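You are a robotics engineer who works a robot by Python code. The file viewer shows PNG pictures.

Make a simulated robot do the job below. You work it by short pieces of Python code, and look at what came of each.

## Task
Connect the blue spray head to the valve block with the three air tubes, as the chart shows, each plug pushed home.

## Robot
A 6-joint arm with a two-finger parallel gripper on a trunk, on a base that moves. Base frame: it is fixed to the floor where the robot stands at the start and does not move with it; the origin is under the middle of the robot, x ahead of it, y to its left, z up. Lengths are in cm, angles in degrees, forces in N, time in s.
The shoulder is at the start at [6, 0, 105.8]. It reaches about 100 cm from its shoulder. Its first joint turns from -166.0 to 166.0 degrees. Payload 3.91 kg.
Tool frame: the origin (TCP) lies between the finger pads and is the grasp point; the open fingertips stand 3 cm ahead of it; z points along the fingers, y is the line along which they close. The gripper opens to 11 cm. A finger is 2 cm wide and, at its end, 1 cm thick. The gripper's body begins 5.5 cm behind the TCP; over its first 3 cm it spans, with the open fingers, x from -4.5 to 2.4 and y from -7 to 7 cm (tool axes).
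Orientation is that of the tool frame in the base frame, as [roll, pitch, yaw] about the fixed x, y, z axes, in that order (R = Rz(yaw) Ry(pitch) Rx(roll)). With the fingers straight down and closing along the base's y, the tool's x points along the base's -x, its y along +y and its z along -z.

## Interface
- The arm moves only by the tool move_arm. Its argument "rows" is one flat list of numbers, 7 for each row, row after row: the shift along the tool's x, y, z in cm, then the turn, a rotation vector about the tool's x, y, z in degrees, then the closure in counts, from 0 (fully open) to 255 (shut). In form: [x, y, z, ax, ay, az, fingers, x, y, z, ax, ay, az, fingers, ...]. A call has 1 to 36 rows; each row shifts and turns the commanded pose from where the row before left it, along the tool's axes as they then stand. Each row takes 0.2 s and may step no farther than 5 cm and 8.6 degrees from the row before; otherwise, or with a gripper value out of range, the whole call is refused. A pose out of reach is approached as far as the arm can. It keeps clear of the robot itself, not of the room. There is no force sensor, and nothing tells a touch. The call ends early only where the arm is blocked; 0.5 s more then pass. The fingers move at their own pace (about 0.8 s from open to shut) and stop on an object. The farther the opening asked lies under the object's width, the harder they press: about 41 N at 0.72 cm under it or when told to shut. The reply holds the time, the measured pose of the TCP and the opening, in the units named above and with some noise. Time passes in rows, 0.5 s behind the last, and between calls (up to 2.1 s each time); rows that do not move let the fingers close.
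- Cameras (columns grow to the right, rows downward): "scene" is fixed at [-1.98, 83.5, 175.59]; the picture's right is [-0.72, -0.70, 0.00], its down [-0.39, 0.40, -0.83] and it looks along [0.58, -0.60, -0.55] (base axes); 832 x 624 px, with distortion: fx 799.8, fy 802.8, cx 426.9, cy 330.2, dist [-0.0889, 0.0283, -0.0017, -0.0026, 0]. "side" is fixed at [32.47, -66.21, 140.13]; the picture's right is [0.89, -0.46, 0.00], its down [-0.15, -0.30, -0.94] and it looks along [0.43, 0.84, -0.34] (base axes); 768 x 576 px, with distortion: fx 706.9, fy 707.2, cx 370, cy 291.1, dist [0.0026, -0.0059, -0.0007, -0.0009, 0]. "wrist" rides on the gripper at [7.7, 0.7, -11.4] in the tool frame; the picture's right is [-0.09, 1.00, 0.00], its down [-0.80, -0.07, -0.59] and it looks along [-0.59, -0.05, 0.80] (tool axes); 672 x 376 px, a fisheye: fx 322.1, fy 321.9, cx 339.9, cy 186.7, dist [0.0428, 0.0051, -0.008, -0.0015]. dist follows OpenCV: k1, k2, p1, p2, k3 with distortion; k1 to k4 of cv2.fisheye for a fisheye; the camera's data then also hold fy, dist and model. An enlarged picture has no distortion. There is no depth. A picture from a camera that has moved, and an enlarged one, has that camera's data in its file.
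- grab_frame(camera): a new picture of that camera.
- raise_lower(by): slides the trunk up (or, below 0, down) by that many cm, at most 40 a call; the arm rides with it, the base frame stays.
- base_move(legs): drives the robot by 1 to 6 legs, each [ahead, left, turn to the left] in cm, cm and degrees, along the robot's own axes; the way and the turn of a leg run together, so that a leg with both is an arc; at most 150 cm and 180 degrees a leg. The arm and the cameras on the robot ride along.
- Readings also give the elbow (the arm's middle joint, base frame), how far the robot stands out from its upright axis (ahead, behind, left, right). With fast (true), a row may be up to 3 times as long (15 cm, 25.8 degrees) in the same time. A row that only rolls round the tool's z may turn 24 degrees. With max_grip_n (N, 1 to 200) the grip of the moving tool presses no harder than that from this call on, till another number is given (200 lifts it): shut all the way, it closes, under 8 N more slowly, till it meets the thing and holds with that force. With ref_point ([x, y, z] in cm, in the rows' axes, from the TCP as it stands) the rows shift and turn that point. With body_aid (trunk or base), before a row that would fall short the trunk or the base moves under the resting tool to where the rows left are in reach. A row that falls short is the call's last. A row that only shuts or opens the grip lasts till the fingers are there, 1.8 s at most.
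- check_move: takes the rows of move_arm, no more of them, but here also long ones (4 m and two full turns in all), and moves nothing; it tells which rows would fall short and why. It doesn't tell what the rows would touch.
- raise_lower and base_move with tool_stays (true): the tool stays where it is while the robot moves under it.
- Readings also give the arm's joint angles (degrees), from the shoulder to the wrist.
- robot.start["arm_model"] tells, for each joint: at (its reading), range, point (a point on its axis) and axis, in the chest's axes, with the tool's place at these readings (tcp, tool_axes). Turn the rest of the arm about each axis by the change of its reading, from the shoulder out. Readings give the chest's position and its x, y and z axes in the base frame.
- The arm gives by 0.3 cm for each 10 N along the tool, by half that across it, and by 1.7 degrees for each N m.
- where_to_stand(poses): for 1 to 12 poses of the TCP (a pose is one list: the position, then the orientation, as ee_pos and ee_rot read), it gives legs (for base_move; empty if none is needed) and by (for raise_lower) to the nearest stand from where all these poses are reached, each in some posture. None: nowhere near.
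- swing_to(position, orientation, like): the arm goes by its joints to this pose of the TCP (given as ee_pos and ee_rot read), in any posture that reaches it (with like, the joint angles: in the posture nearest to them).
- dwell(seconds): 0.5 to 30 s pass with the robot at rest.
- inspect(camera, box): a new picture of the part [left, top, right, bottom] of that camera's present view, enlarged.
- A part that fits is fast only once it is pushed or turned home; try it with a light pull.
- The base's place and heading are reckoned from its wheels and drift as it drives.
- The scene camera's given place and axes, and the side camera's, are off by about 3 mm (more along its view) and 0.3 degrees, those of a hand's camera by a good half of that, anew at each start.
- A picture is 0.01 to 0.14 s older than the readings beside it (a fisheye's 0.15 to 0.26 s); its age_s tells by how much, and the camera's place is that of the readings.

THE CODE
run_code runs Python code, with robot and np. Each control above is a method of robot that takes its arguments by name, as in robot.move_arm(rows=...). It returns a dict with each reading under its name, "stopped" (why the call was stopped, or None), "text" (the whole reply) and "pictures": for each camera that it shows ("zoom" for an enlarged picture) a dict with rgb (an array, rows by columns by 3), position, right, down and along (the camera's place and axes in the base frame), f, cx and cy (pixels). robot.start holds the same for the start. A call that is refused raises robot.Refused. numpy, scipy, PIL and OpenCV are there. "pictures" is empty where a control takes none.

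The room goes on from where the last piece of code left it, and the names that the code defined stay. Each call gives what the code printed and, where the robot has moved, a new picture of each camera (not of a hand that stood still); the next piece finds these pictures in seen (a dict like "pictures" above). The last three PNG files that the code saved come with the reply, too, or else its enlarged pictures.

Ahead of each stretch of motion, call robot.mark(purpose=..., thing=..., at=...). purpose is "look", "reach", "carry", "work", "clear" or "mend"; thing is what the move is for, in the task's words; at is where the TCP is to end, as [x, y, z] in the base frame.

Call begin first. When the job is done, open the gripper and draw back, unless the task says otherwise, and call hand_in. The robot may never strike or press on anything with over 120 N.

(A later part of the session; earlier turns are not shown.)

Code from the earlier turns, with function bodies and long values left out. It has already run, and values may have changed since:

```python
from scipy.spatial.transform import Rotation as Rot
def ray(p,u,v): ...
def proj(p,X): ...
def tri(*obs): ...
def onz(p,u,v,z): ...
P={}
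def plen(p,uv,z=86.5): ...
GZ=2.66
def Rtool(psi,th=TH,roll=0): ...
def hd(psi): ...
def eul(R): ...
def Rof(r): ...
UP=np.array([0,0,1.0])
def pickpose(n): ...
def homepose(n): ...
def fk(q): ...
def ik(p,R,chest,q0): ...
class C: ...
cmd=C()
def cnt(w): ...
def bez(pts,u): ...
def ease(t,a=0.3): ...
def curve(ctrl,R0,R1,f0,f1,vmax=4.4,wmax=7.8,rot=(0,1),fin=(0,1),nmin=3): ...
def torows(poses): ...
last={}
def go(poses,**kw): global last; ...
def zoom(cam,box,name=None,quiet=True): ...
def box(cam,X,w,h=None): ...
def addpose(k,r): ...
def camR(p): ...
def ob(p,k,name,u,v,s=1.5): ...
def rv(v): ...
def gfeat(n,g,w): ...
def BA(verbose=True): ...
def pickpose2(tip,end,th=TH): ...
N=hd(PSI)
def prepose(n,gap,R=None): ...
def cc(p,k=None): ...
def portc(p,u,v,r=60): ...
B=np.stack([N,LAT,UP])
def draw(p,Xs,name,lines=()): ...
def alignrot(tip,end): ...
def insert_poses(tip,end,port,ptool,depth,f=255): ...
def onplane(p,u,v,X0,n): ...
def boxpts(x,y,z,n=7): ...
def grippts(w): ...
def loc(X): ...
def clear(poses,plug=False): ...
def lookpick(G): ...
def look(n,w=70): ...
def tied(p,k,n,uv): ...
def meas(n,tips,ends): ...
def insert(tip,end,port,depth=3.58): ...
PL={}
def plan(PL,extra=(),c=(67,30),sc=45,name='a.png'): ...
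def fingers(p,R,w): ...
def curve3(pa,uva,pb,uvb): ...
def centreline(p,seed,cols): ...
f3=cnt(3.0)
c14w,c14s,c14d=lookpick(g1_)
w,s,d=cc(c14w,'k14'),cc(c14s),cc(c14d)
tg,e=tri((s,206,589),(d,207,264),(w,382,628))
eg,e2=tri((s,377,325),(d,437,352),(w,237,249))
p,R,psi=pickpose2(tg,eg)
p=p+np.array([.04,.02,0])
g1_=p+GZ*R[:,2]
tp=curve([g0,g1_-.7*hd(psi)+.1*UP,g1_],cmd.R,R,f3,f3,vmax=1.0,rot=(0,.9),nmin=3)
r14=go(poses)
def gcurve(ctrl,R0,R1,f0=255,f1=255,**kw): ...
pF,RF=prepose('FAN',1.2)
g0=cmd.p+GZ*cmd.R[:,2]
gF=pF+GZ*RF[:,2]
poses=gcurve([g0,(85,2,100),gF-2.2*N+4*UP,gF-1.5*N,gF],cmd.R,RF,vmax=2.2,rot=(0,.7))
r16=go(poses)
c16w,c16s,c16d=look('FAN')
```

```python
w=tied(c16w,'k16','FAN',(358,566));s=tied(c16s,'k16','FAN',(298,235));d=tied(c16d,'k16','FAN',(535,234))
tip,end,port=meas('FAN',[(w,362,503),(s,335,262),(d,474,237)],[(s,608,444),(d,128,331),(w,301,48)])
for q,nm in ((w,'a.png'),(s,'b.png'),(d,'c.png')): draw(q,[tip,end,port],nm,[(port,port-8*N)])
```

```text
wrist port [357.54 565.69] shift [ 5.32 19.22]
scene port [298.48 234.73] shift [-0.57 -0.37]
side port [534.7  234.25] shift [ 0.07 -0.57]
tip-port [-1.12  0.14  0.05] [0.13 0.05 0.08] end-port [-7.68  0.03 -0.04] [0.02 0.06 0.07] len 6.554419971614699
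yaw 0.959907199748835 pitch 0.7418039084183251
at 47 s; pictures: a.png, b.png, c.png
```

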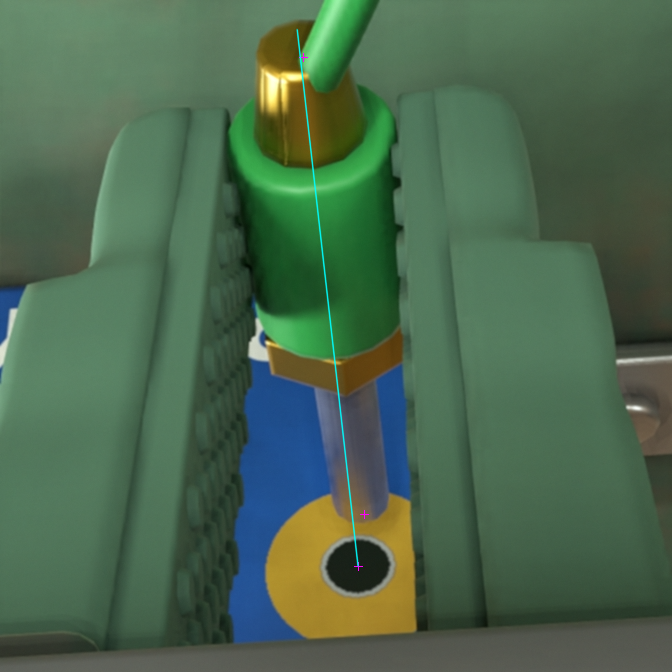

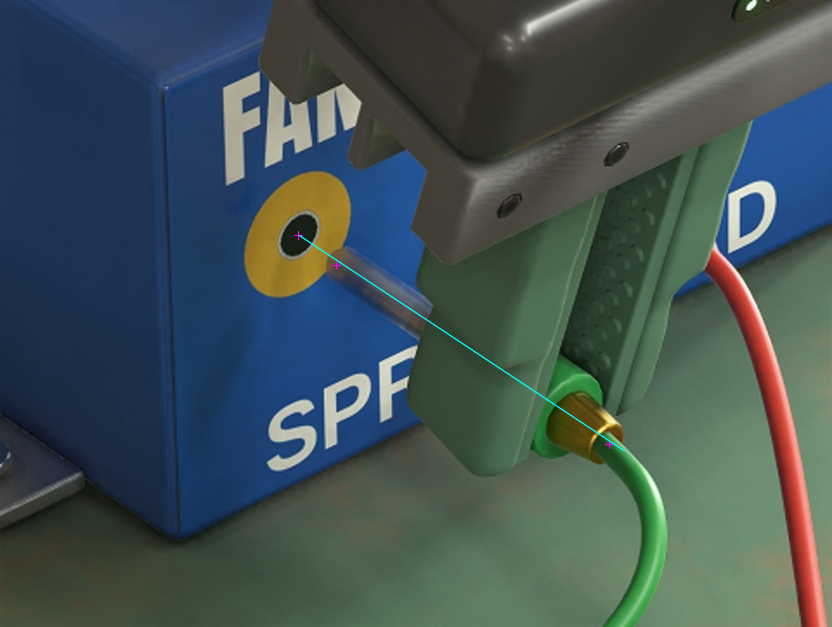

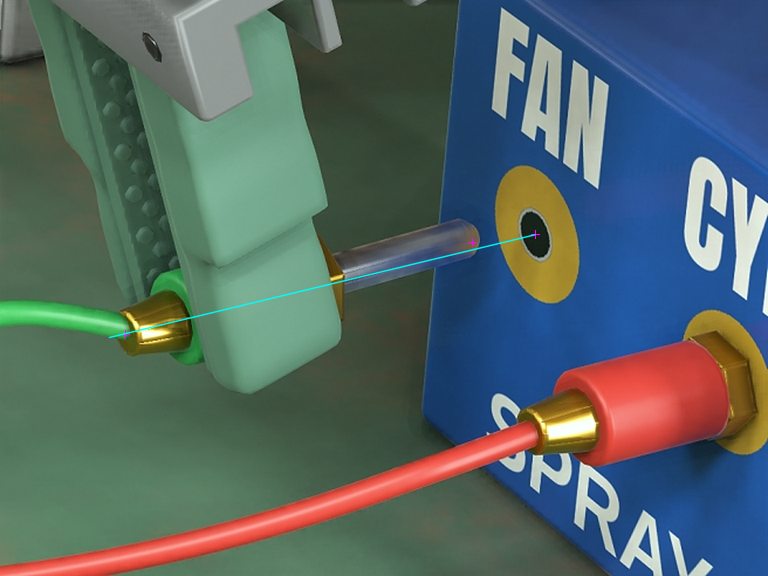

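```python
c16w,c16s,c16d=look('FAN')
print(c16w['position'],Rof(r16).T@(c16w['position']-r16['ee_pos']))
w=tied(c16w,'k16','FAN',(358,560));s=tied(c16s,'k16','FAN',(298,235));d=tied(c16d,'k16','FAN',(535,234))
for q,nm in ((w,'a.png'),(s,'b.png'),(d,'c.png')): draw(q,[tip,end,port],nm,[(port,port-8*N)])
```

```text
[ 74.35  -0.54 101.93] [  7.7    0.67 -11.32]
wrist port [357.53 565.68] shift [ 5.31 19.21]
scene port [298.46 234.75] shift [-0.59 -0.36]
side port [534.69 234.23] shift [ 0.06 -0.59]
at 47 s; pictures: a.png, b.png, c.png
```

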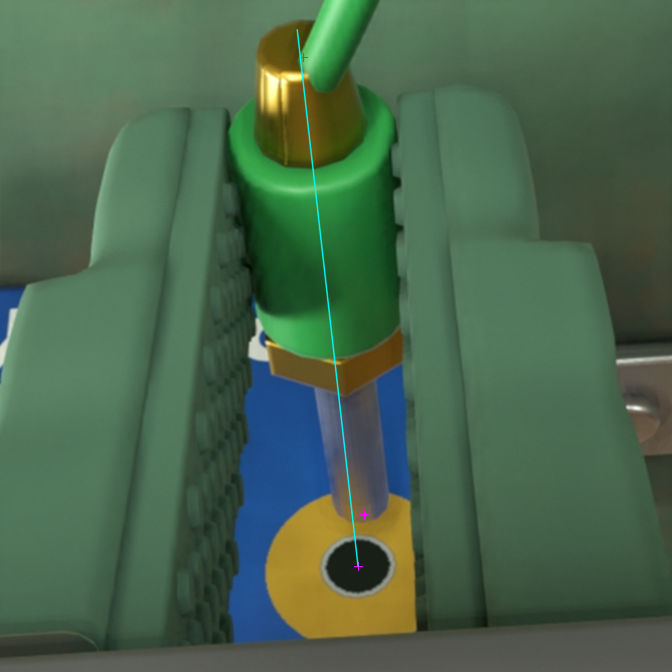

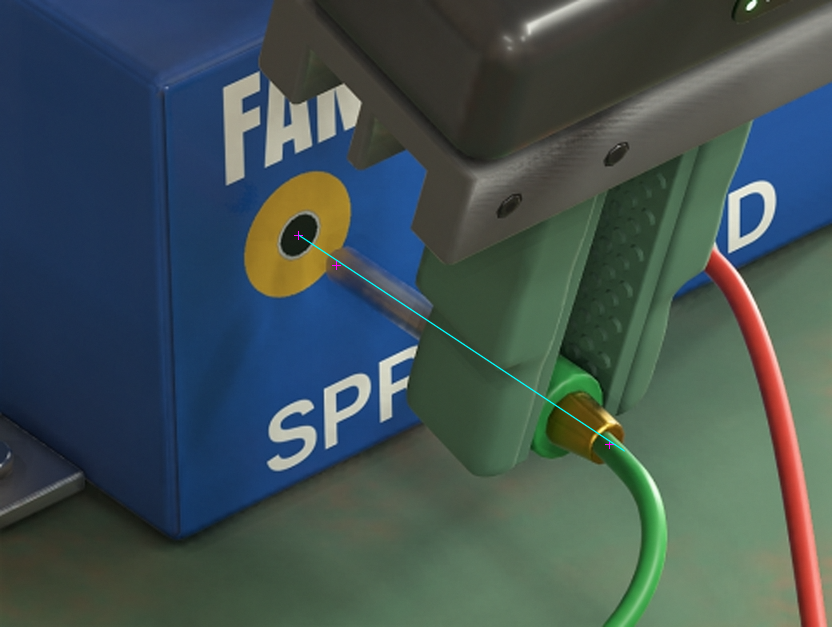

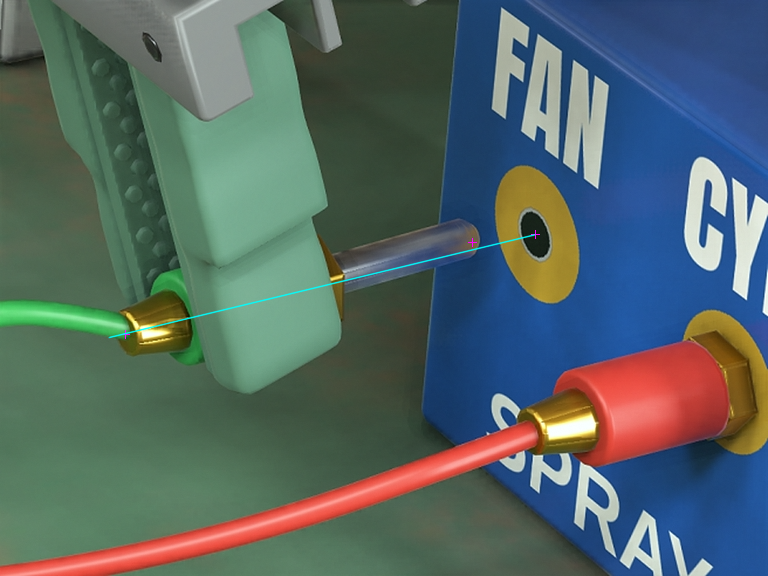

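```python
def settle(k):
    global last
    r=robot.dwell(seconds=0.5);last=r;addpose(k,r);print(r['t'],r['ee_pos'],np.array(r['ee_pos'])-cmd.p,np.degrees(Rot.from_matrix(Rof(r)@cmd.R.T).as_rotvec()));return r
r16=settle('k16')
c16w,c16s,c16d=look('FAN')
w=tied(c16w,'k16','FAN',(358,556));s=tied(c16s,'k16','FAN',(298,235));d=tied(c16d,'k16','FAN',(535,234))
for q,nm in ((w,'a.png'),(s,'b.png'),(d,'c.png')): draw(q,[tip,end,port],nm,[(port,port-8*N)])
```

```text
47.3 [85.13, -1.87, 93.58] [0.16 0.05 0.06] [ 0.08 -0.21  0.68]
wrist port [355.09 551.34] shift [2.75 4.42]
scene port [298.46 234.75] shift [-0.59 -0.36]
side port [534.7  234.25] shift [ 0.07 -0.57]
at 47 s; pictures: scene, wrist, side, a.png, b.png, c.png
```

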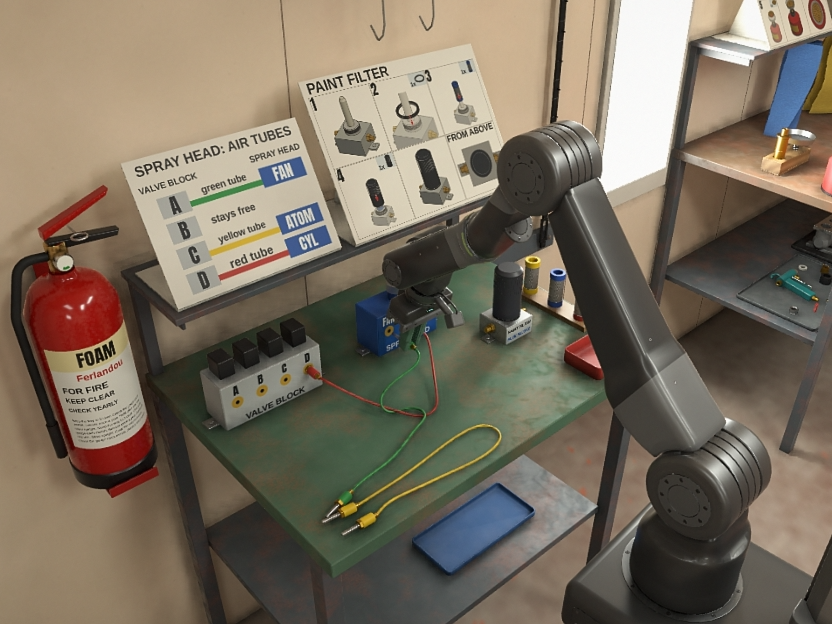

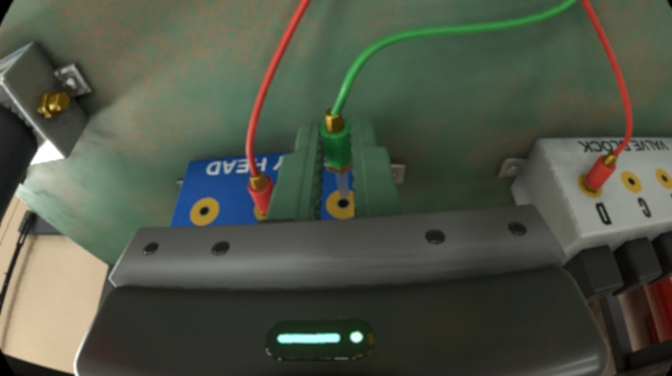

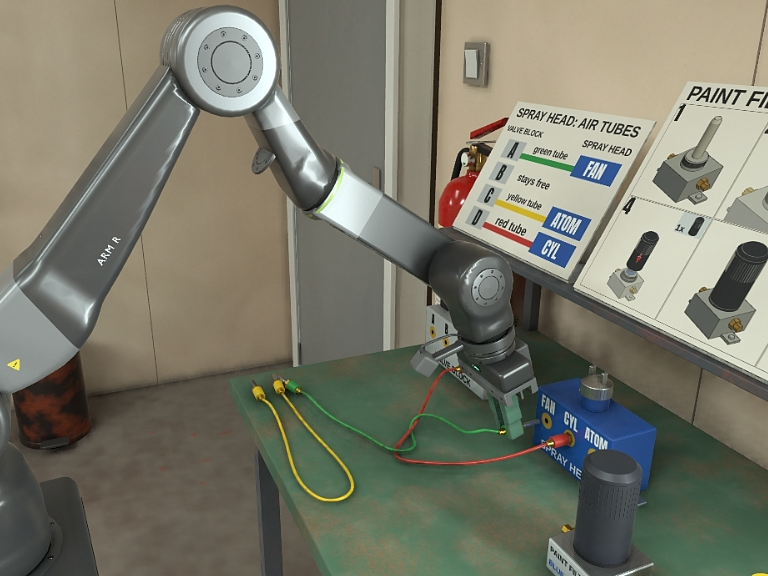

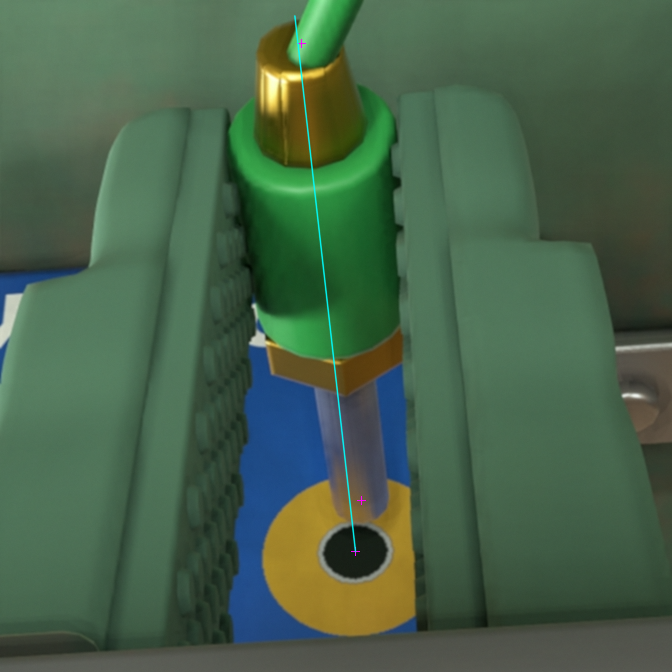

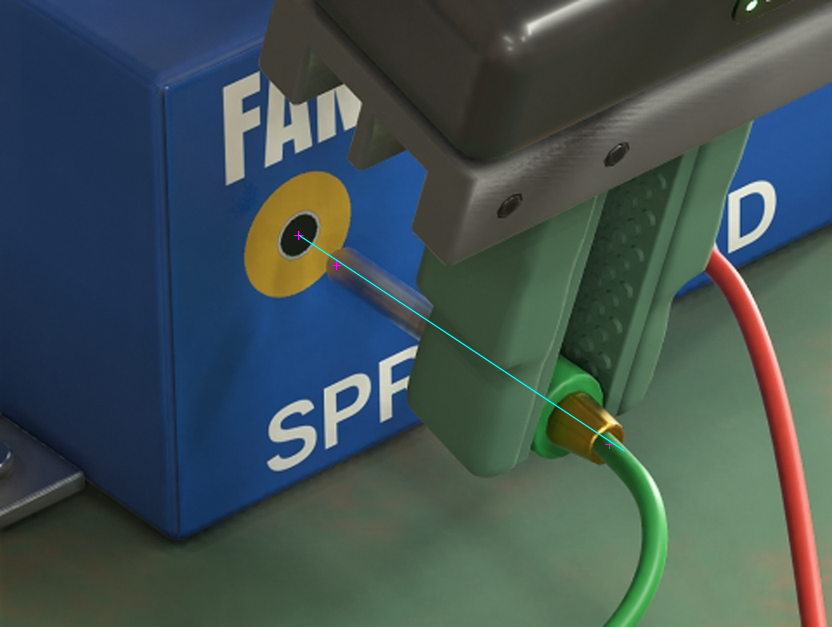

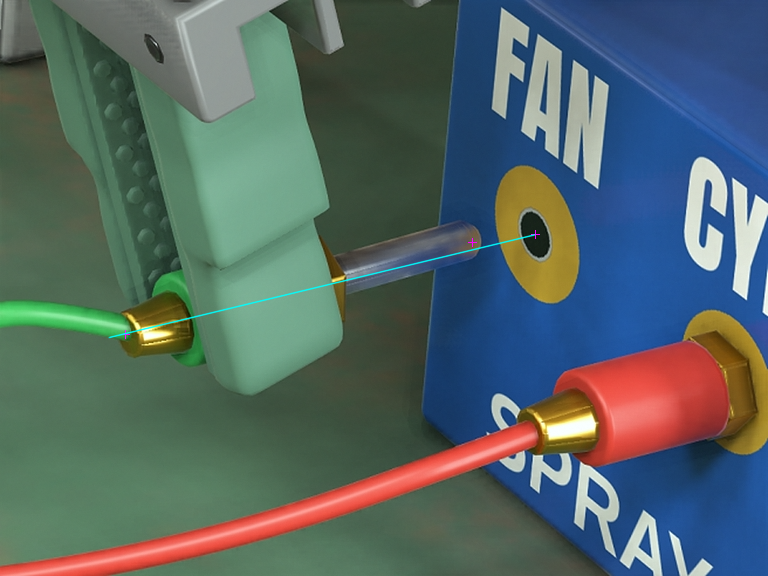

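```python
tip,end,port=meas('FAN',[(w,361,503),(s,335,263),(d,475,239)],[(s,608,445),(d,130,333),(w,301,48)])
poses,pm,R1=insert(tip,end,port)
robot.mark(purpose='work',thing='green tube plug into FAN',at=[float(x) for x in pm+3*N])
r17=go(poses);addpose('k17',r17)
c17w,c17s,c17d=look('FAN')
```

```text
tip-port [-1.08  0.13  0.07] [0.01 0.01 0.02] end-port [-7.62  0.02 -0.05] [0.04 0.03 0.01] len 6.536735291349638
yaw 0.9753641391581884 pitch 1.0826459160472286
n 12 t 50.0 stopped None pos [89.29, -2.29, 93.59] err [-0.38  0.02  0.03] rot err [0.16 0.61 0.55] open 1.37 q [2.3, 54.2, 0.0, 64.8, -1.0, 44.7, 3.1]
at 50 s; pictures: scene, wrist, side, a.png, b.png, c.png
```

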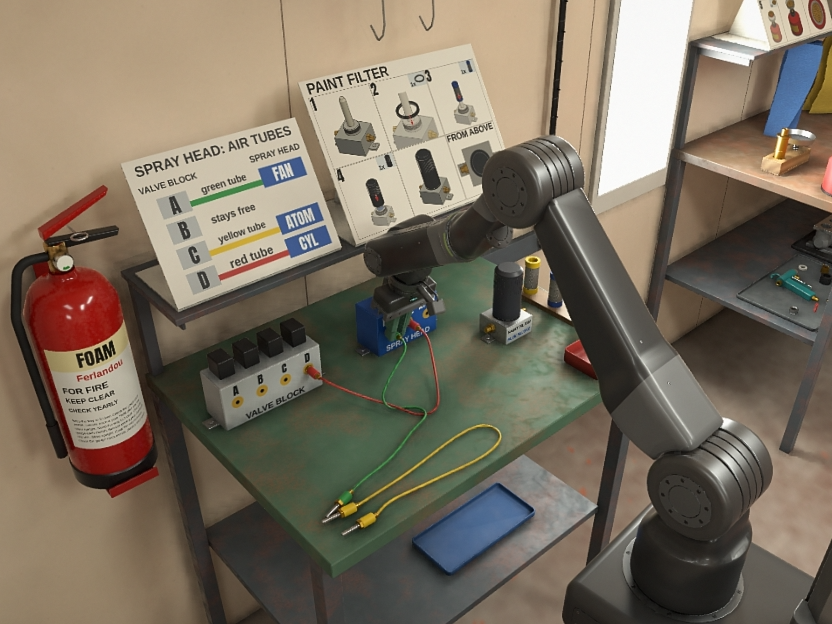

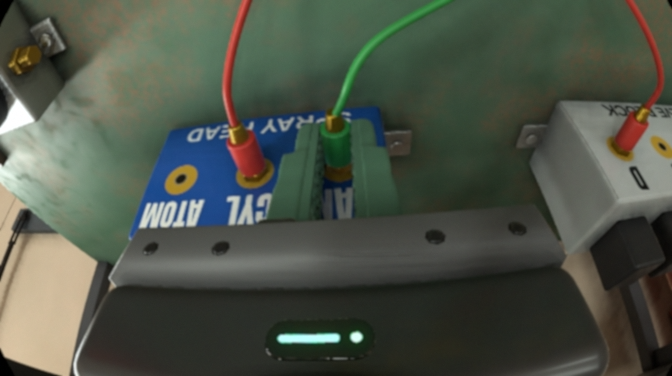

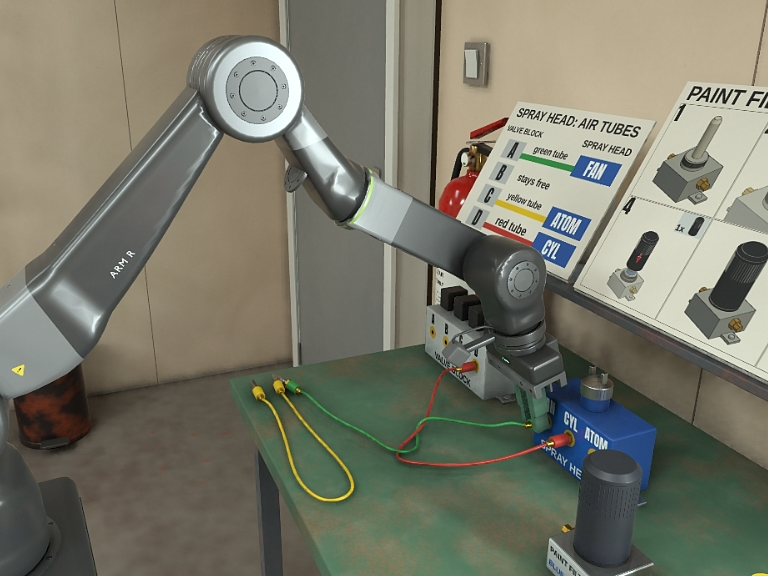

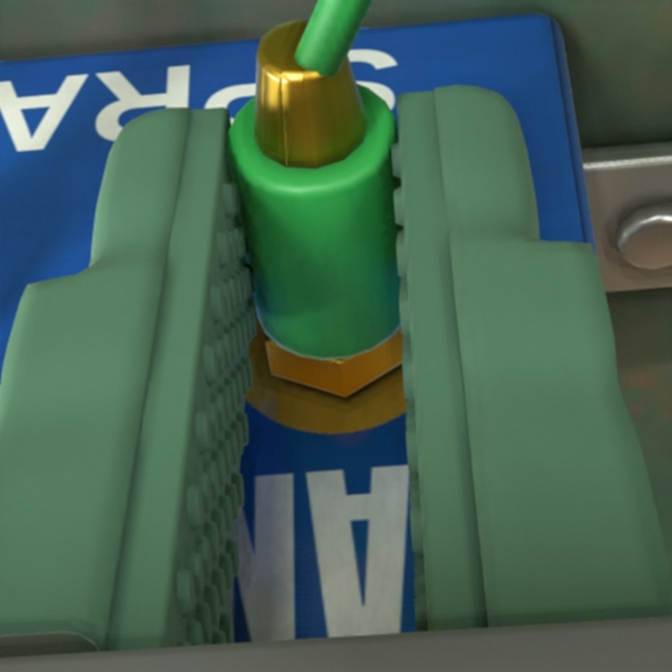

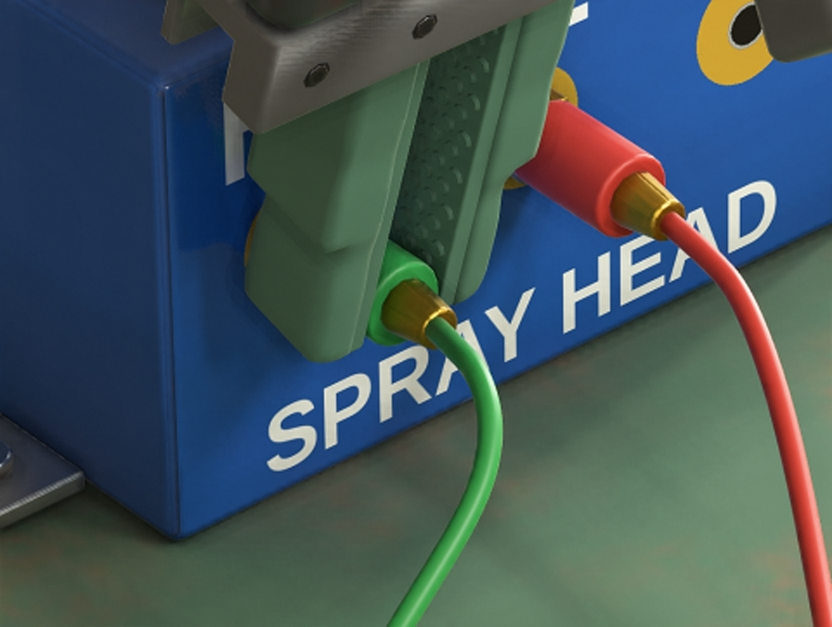

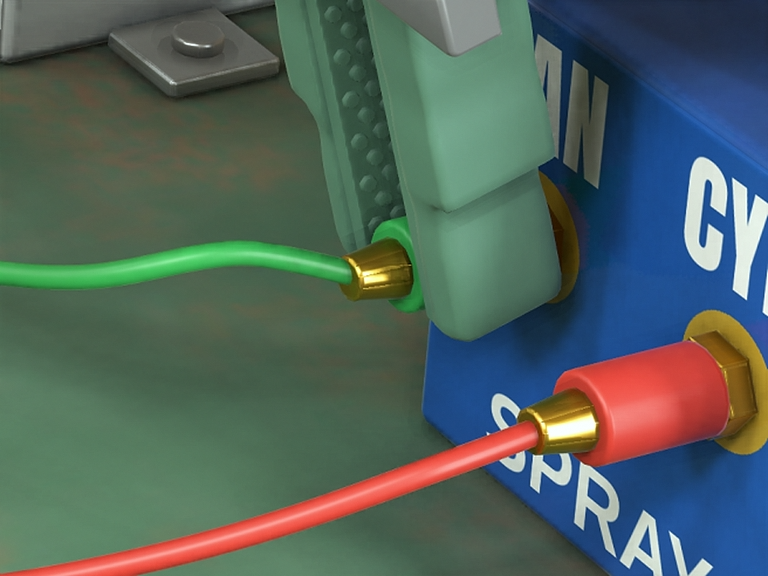

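```python
e17,e=tri((s,440,326),(d,349,278));print('FAN',B@(e17-P['FAN']),e)
e_,e=tri((s,668,220),(d,528,431));print('CYL',B@(e_-P['CYL']),e)
if (B@(e17-P['FAN']))[0]>-3.66:
    robot.mark(purpose='work',thing='green plug in FAN, light pull',at=[float(x) for x in pm+2.85*N])
    r18=go([(pm+3.2*N,R1,255),(pm+2.85*N,R1,255)]);addpose('k18',r18)
    u4=zoom('side',box('side',P['FAN']-2.5*N,91),'a.png')
    t2=zoom('scene',[300,470,390,540],'b.png')
    t3=zoom('side',[240,355,340,430],'c.png')
```

```text
FAN [-3.55 -0.    0.03] [0.01 0.01]
CYL [-3.59  0.04 -0.02] [0.02 0.02]
n 2 t 50.7 stopped None pos [89.26, -2.29, 93.55] err [ 0.32 -0.03 -0.01] rot err [0.01 0.02 0.53] open 1.37 q [2.3, 53.7, 0.0, 65.9, -1.1, 43.4, 3.2]
at 51 s; pictures: scene, wrist, side, a.png, b.png, c.png
```

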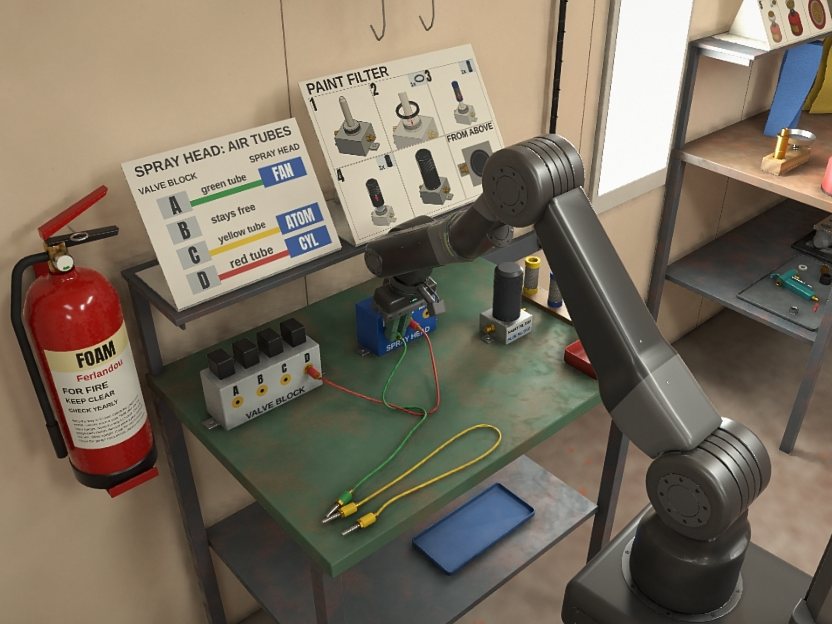

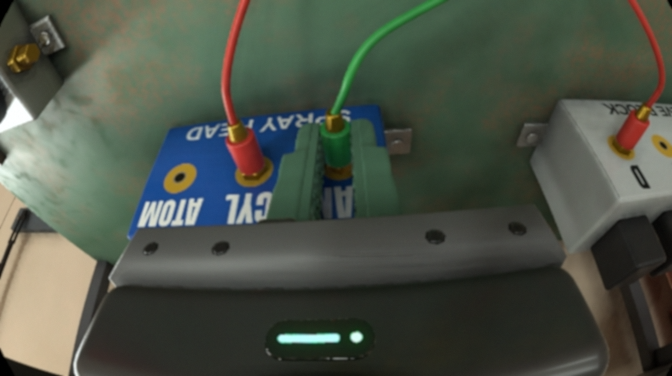

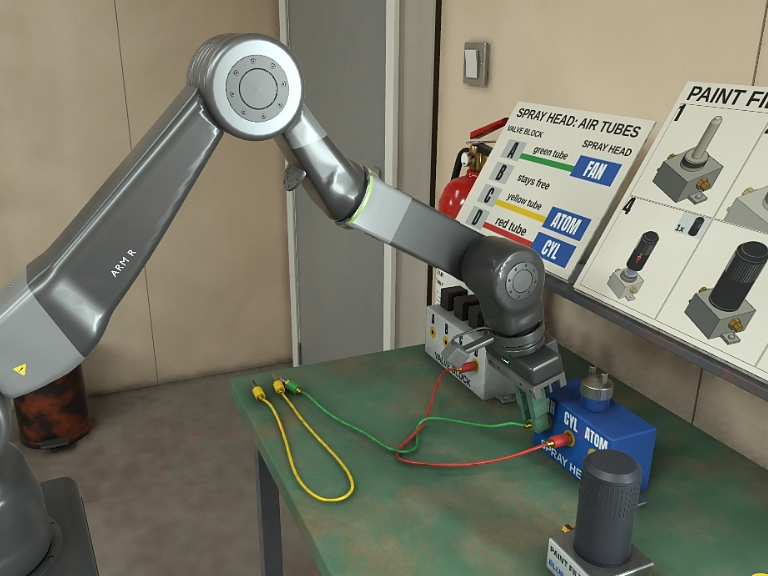

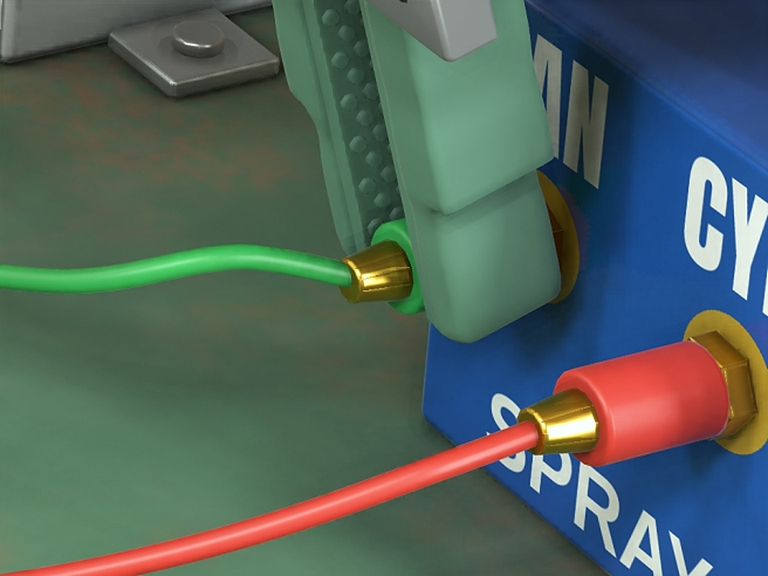

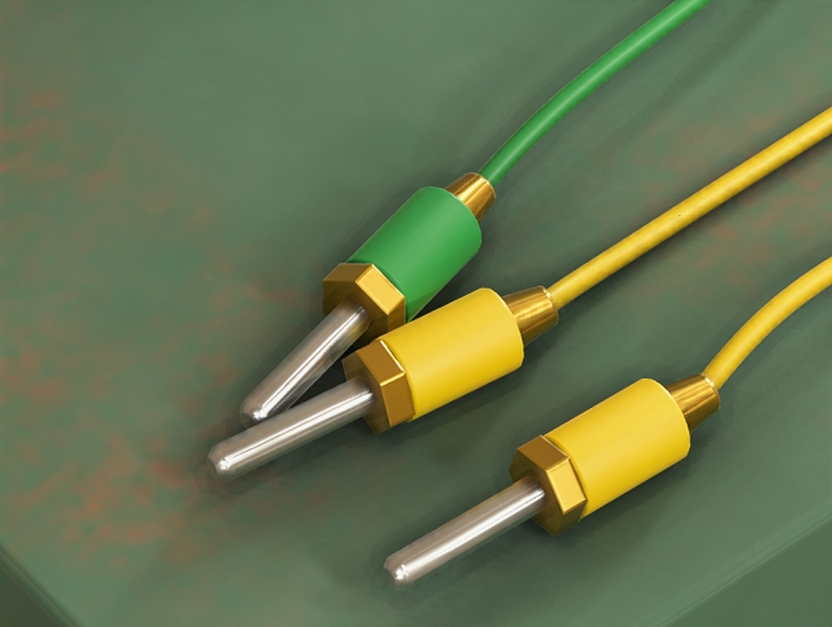

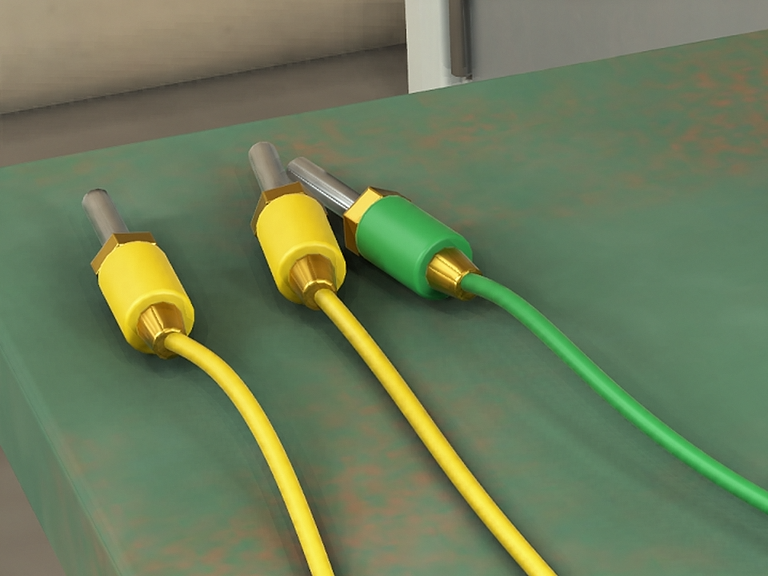

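```python
s,d=cc(t2),cc(t3)
PL={}
for n,(ts,td,es,ed) in dict(G2=((252,412),(296,166),(485,181),(468,283)),Y1=((220,463),(261,152),(551,302),(322,295)),Y2=((398,569),(94,198),(708,390),(170,342))).items():
    a,e=tri((s,*ts),(d,*td));b,e2=tri((s,*es),(d,*ed));PL[n]=(a,b);print(n,a,e,b,e2,np.linalg.norm(a-b),np.degrees(np.arctan2(*(a-b)[[1,0]])))
pg,Rg,psi=pickpose2(*PL['G2'])
off=-0.15*Rg[:,1]-0.25*hd(psi)
plan(PL,fingers(pg+off,Rg,2.2)+fingers(pg+off-2.5*hd(psi),Rg,2.2))
```

```text
G2 [66.64 34.06 86.97] [0.02 0.02] [68.03 27.69 86.84] [0.02 0.02] 6.517047052888959 102.28865868341573
Y1 [66.22 35.12 86.91] [0. 0.] [65.19 28.72 86.73] [0.02 0.02] 6.486063487090804 80.86195591576904
Y2 [62.29 34.58 86.98] [0.01 0.01] [61.75 28.22 86.76] [0. 0.] 6.387017848306326 85.15361574997391
at 51 s; pictures: a.png
```

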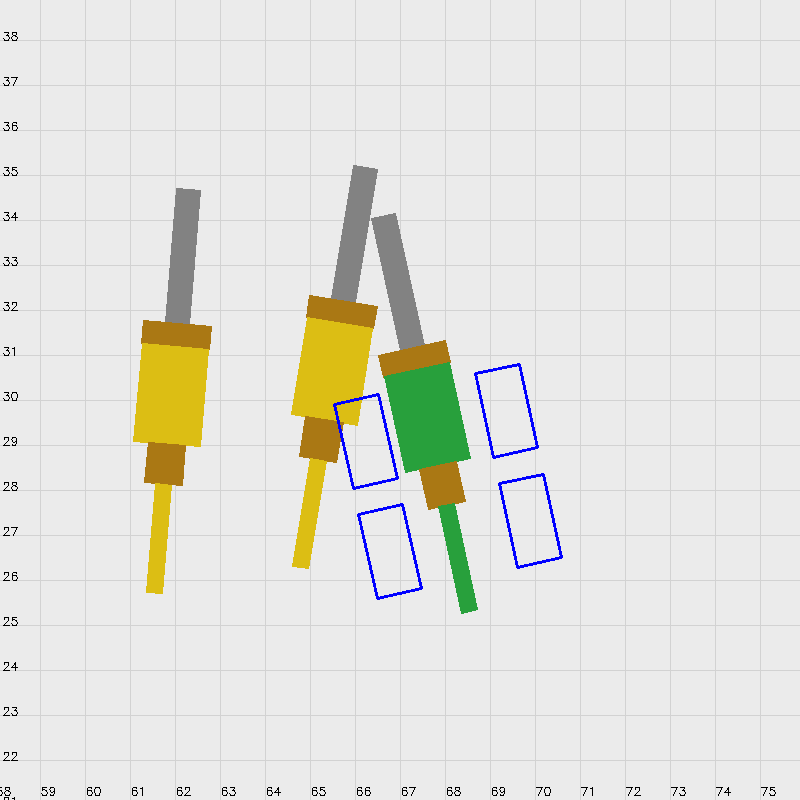

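```python
pg,Rg,psi=pickpose2(*PL['G2']);u=hd(psi)
pg=pg-0.15*Rg[:,1]-0.25*u
gG=pg+GZ*Rg[:,2]
robot.mark(purpose='clear',thing='green plug in FAN',at=[float(x) for x in cmd.p])
g0=cmd.p+GZ*cmd.R[:,2];f24=cnt(2.4)
gb=gG-2.0*u+0.15*UP
A_=gcurve([g0,g0-11*cmd.R[:,2],(77,12,100),gb-3*u+11*UP,gb-1.0*u+4*UP,gb],cmd.R,Rg,f3,f24,vmax=3.6,wmax=8.4,rot=(.12,.87),fin=(.3,.7))
A_=A_[:-2]
B_=[(g-GZ*Rg[:,2],Rg,f24) for g in (gG-1.9*u+.15*UP,gG-1.3*u+.03*UP,gG-.7*u,gG-.25*u,gG)]
poses=A_+B_
print(len(poses),clear(poses))
for q in poses: print(q[0]+GZ*q[1][:,2],q[2],round(np.degrees(Rot.from_matrix(Rg.T@q[1]).magnitude()),1))
plan(PL,sum([fingers(q[0],q[1],2.4) for q in poses[-7:]],[]))
```

```text
25 {'vb': 10.91, 'sol': 10.86, 'sh': 0.86, 'noz': 1.59, 'shelf': 4.47, 'filter': 13.4, 'fbase': 12.9, 'table': 0.14}
[89.67 -2.32 91.15] 185 107.5
[89.51 -2.29 91.64] 185 107.5
[89.14 -2.14 92.58] 185 107.4
[88.45 -1.71 93.92] 185 105.8
[87.34 -0.74 95.44] 185 101.5
[85.83  0.84 96.78] 185 94.5
[84.09  2.91 97.75] 186 86.2
[82.33  5.16 98.3 ] 187 77.8
[80.6   7.49 98.54] 189 69.5
[78.9   9.86 98.53] 190 61.1
[77.24 12.25 98.29] 192 52.8
[75.63 14.64 97.85] 194 44.4
[74.07 17.01 97.19] 195 36.1
[72.58 19.34 96.28] 197 27.7
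[71.19 21.6  95.08] 198 19.4
[69.97 23.67 93.52] 199 11.2
[69.09 25.29 91.74] 199 4.7
[68.59 26.34 89.99] 199 1.1
[68.37 26.92 88.56] 199 0.0
[68.29 27.2  87.59] 199 0.0
[68.24 27.46 86.97] 199 0.0
[68.11 28.05 86.85] 199 0.0
[67.98 28.63 86.82] 199 0.0
[67.88 29.07 86.82] 199 0.0
[67.83 29.32 86.82] 199 0.0
at 51 s; pictures: a.png
```

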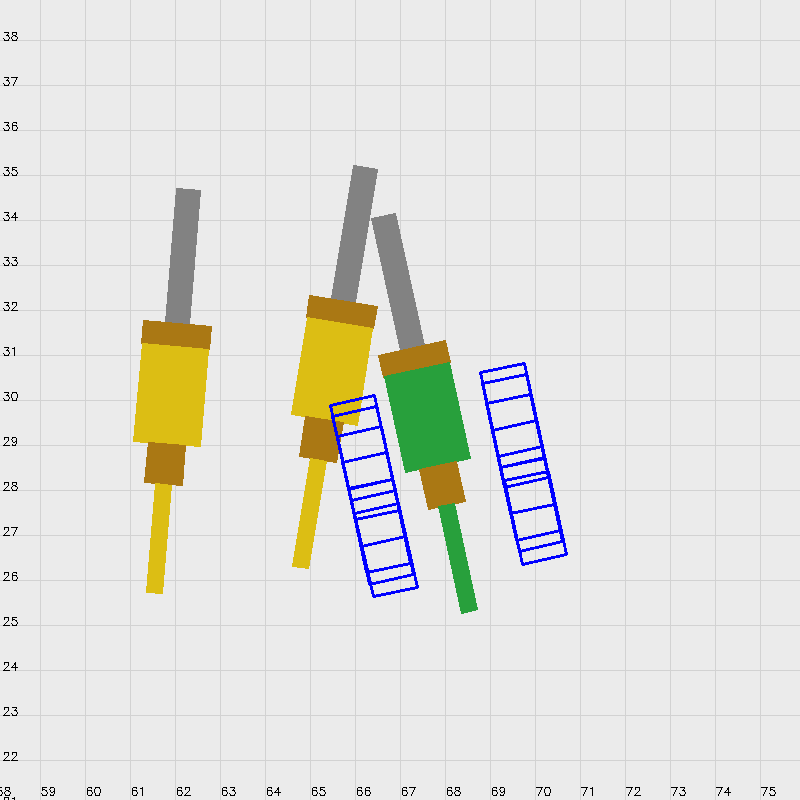

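```python
rt=-Rg[:,1]
B_=[(g-GZ*Rg[:,2],Rg,f24) for g in (gG-1.9*u+.15*UP,gG-1.3*u+.03*UP,gG-.75*u+.18*rt,gG-.3*u+.42*rt,gG+.5*rt)]
go([(cmd.p,cmd.R,f3)])
robot.mark(purpose='reach',thing='second plug of the green tube',at=[float(x) for x in B_[-1][0]])
r19=go(A_+B_);addpose('k19',r19)
c19w,c19s,c19d=lookpick(gG)
```

```text
n 1 t 51.6 stopped None pos [89.08, -2.29, 93.65] err [ 0.14 -0.03  0.09] rot err [0.01 0.02 0.53] open 3.05 q [2.3, 53.5, 0.0, 66.0, -1.1, 43.5, 3.2]
n 25 t 56.8 stopped None pos [68.5, 28.65, 89.42] err [0.01 0.03 0.07] rot err [-0.2  -0.04  0.41] open 2.4 q [-24.8, 46.6, 0.0, 86.0, 24.5, 46.2, -94.7]
at 57 s; pictures: scene, wrist, side, a.png, b.png, c.png
```

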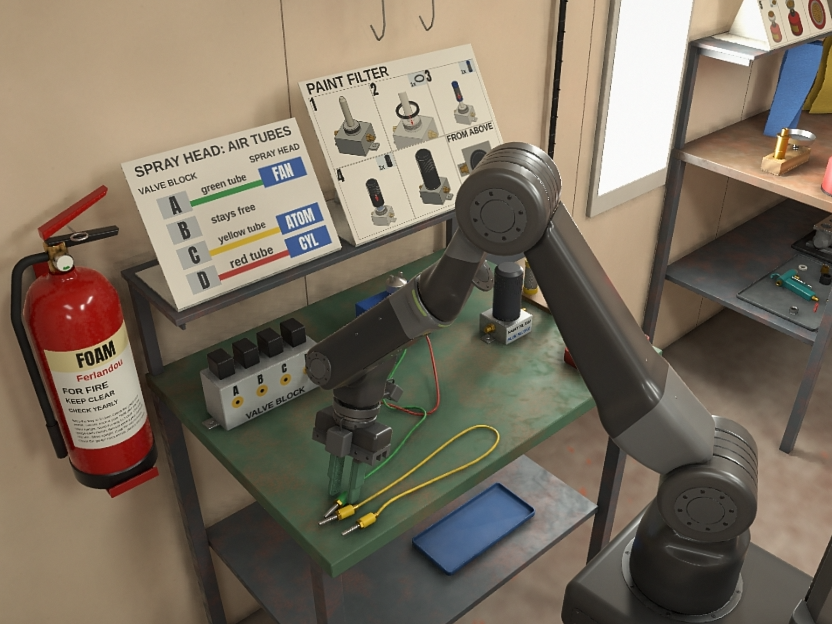

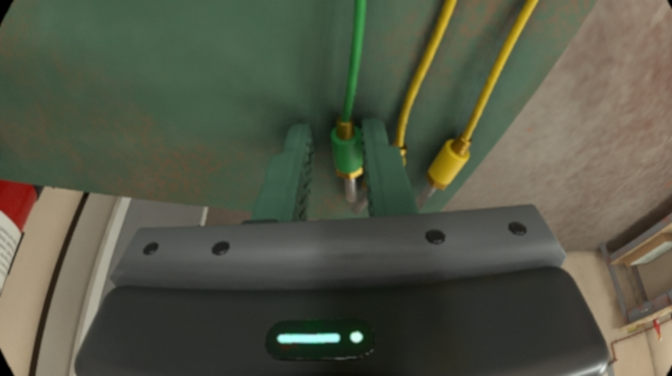

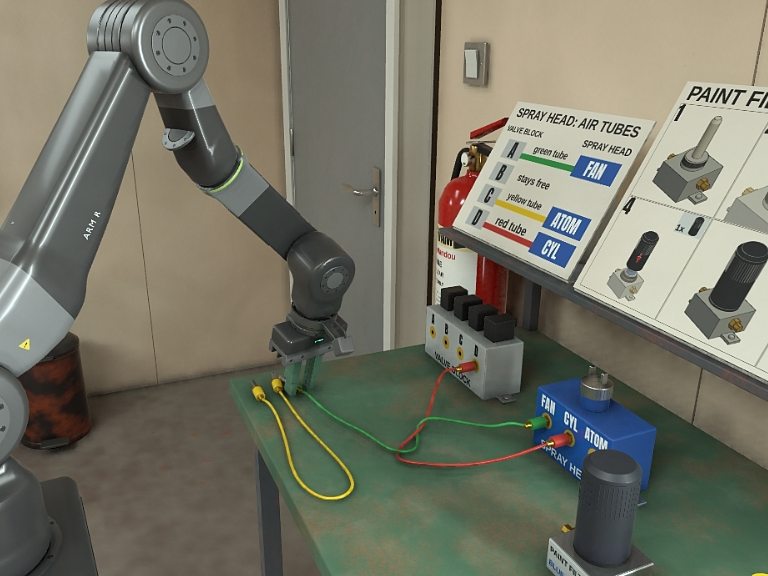

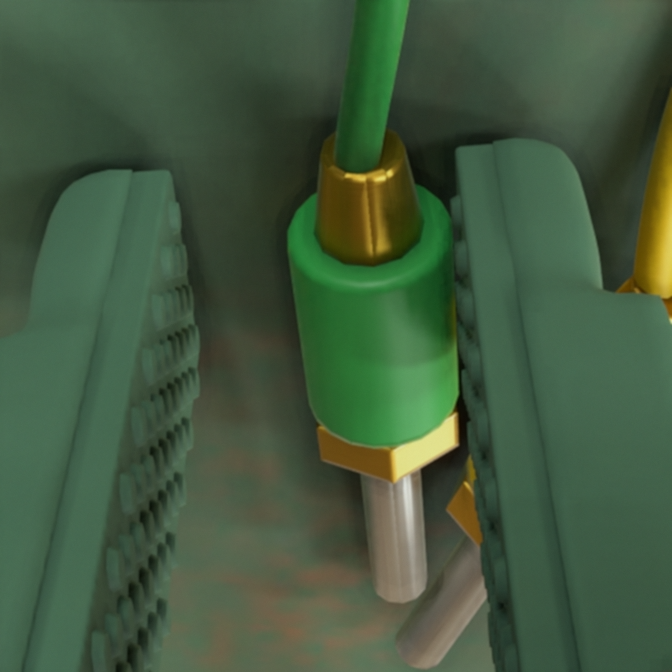

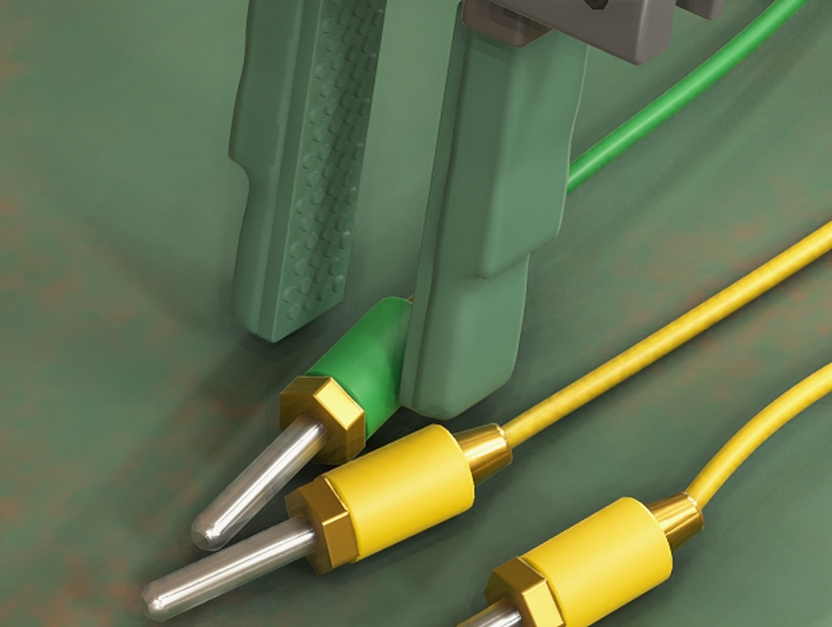

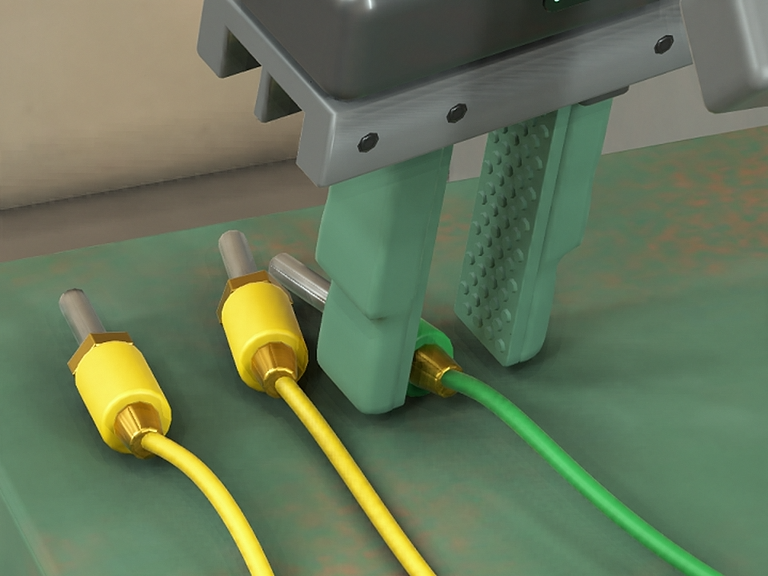

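```python
p=cmd.p+0.28*u-0.08*rt-0.04*UP
r20=go([(p,cmd.R,f24),(p,cmd.R,255)]);addpose('k20',r20)
c20w=zoom('wrist',[280,95,400,215],'d.png')
assert 1.2<r20['opening']<1.5
g0=cmd.p+GZ*cmd.R[:,2]
pA,RA=prepose('A',1.4);gA=pA+GZ*RA[:,2]
poses=gcurve([g0,g0+np.array([1,-.3,6.5]),(78,30,95),gA-3.5*N+.4*UP,gA],cmd.R,RA,vmax=2.6,wmax=8.2,rot=(0.08,.95))
print(clear(poses,True),len(poses))
robot.mark(purpose='carry',thing='second green plug to port A',at=[float(x) for x in pA])
go(poses);r21=settle('k21')
c21w,c21s,c21d=look('A')
```

```text
n 2 t 57.6 stopped None pos [68.25, 28.71, 89.25] err [-0.11 -0.17 -0.06] rot err [ 0.08 -0.37  0.39] open 1.37 q [-25.1, 46.5, 0.0, 86.4, 25.0, 45.4, -95.0]
{'vb': 1.43, 'sol': 5.08, 'sh': 24.81, 'noz': 28.77, 'shelf': 8.75, 'filter': 35.94, 'fbase': 34.29, 'table': 0.19} 20
n 20 t 61.9 stopped None pos [87.13, 30.93, 93.59] err [-0.06  0.07  0.06] rot err [ 0.16 -0.41  0.41] open 1.37 q [-28.4, 55.8, 0.0, 64.0, -13.6, 45.0, 40.7]
62.5 [87.13, 30.92, 93.6] [-0.06  0.06  0.07] [ 0.16 -0.41  0.41]
at 63 s; pictures: scene, wrist, side, a.png, b.png, c.png
```

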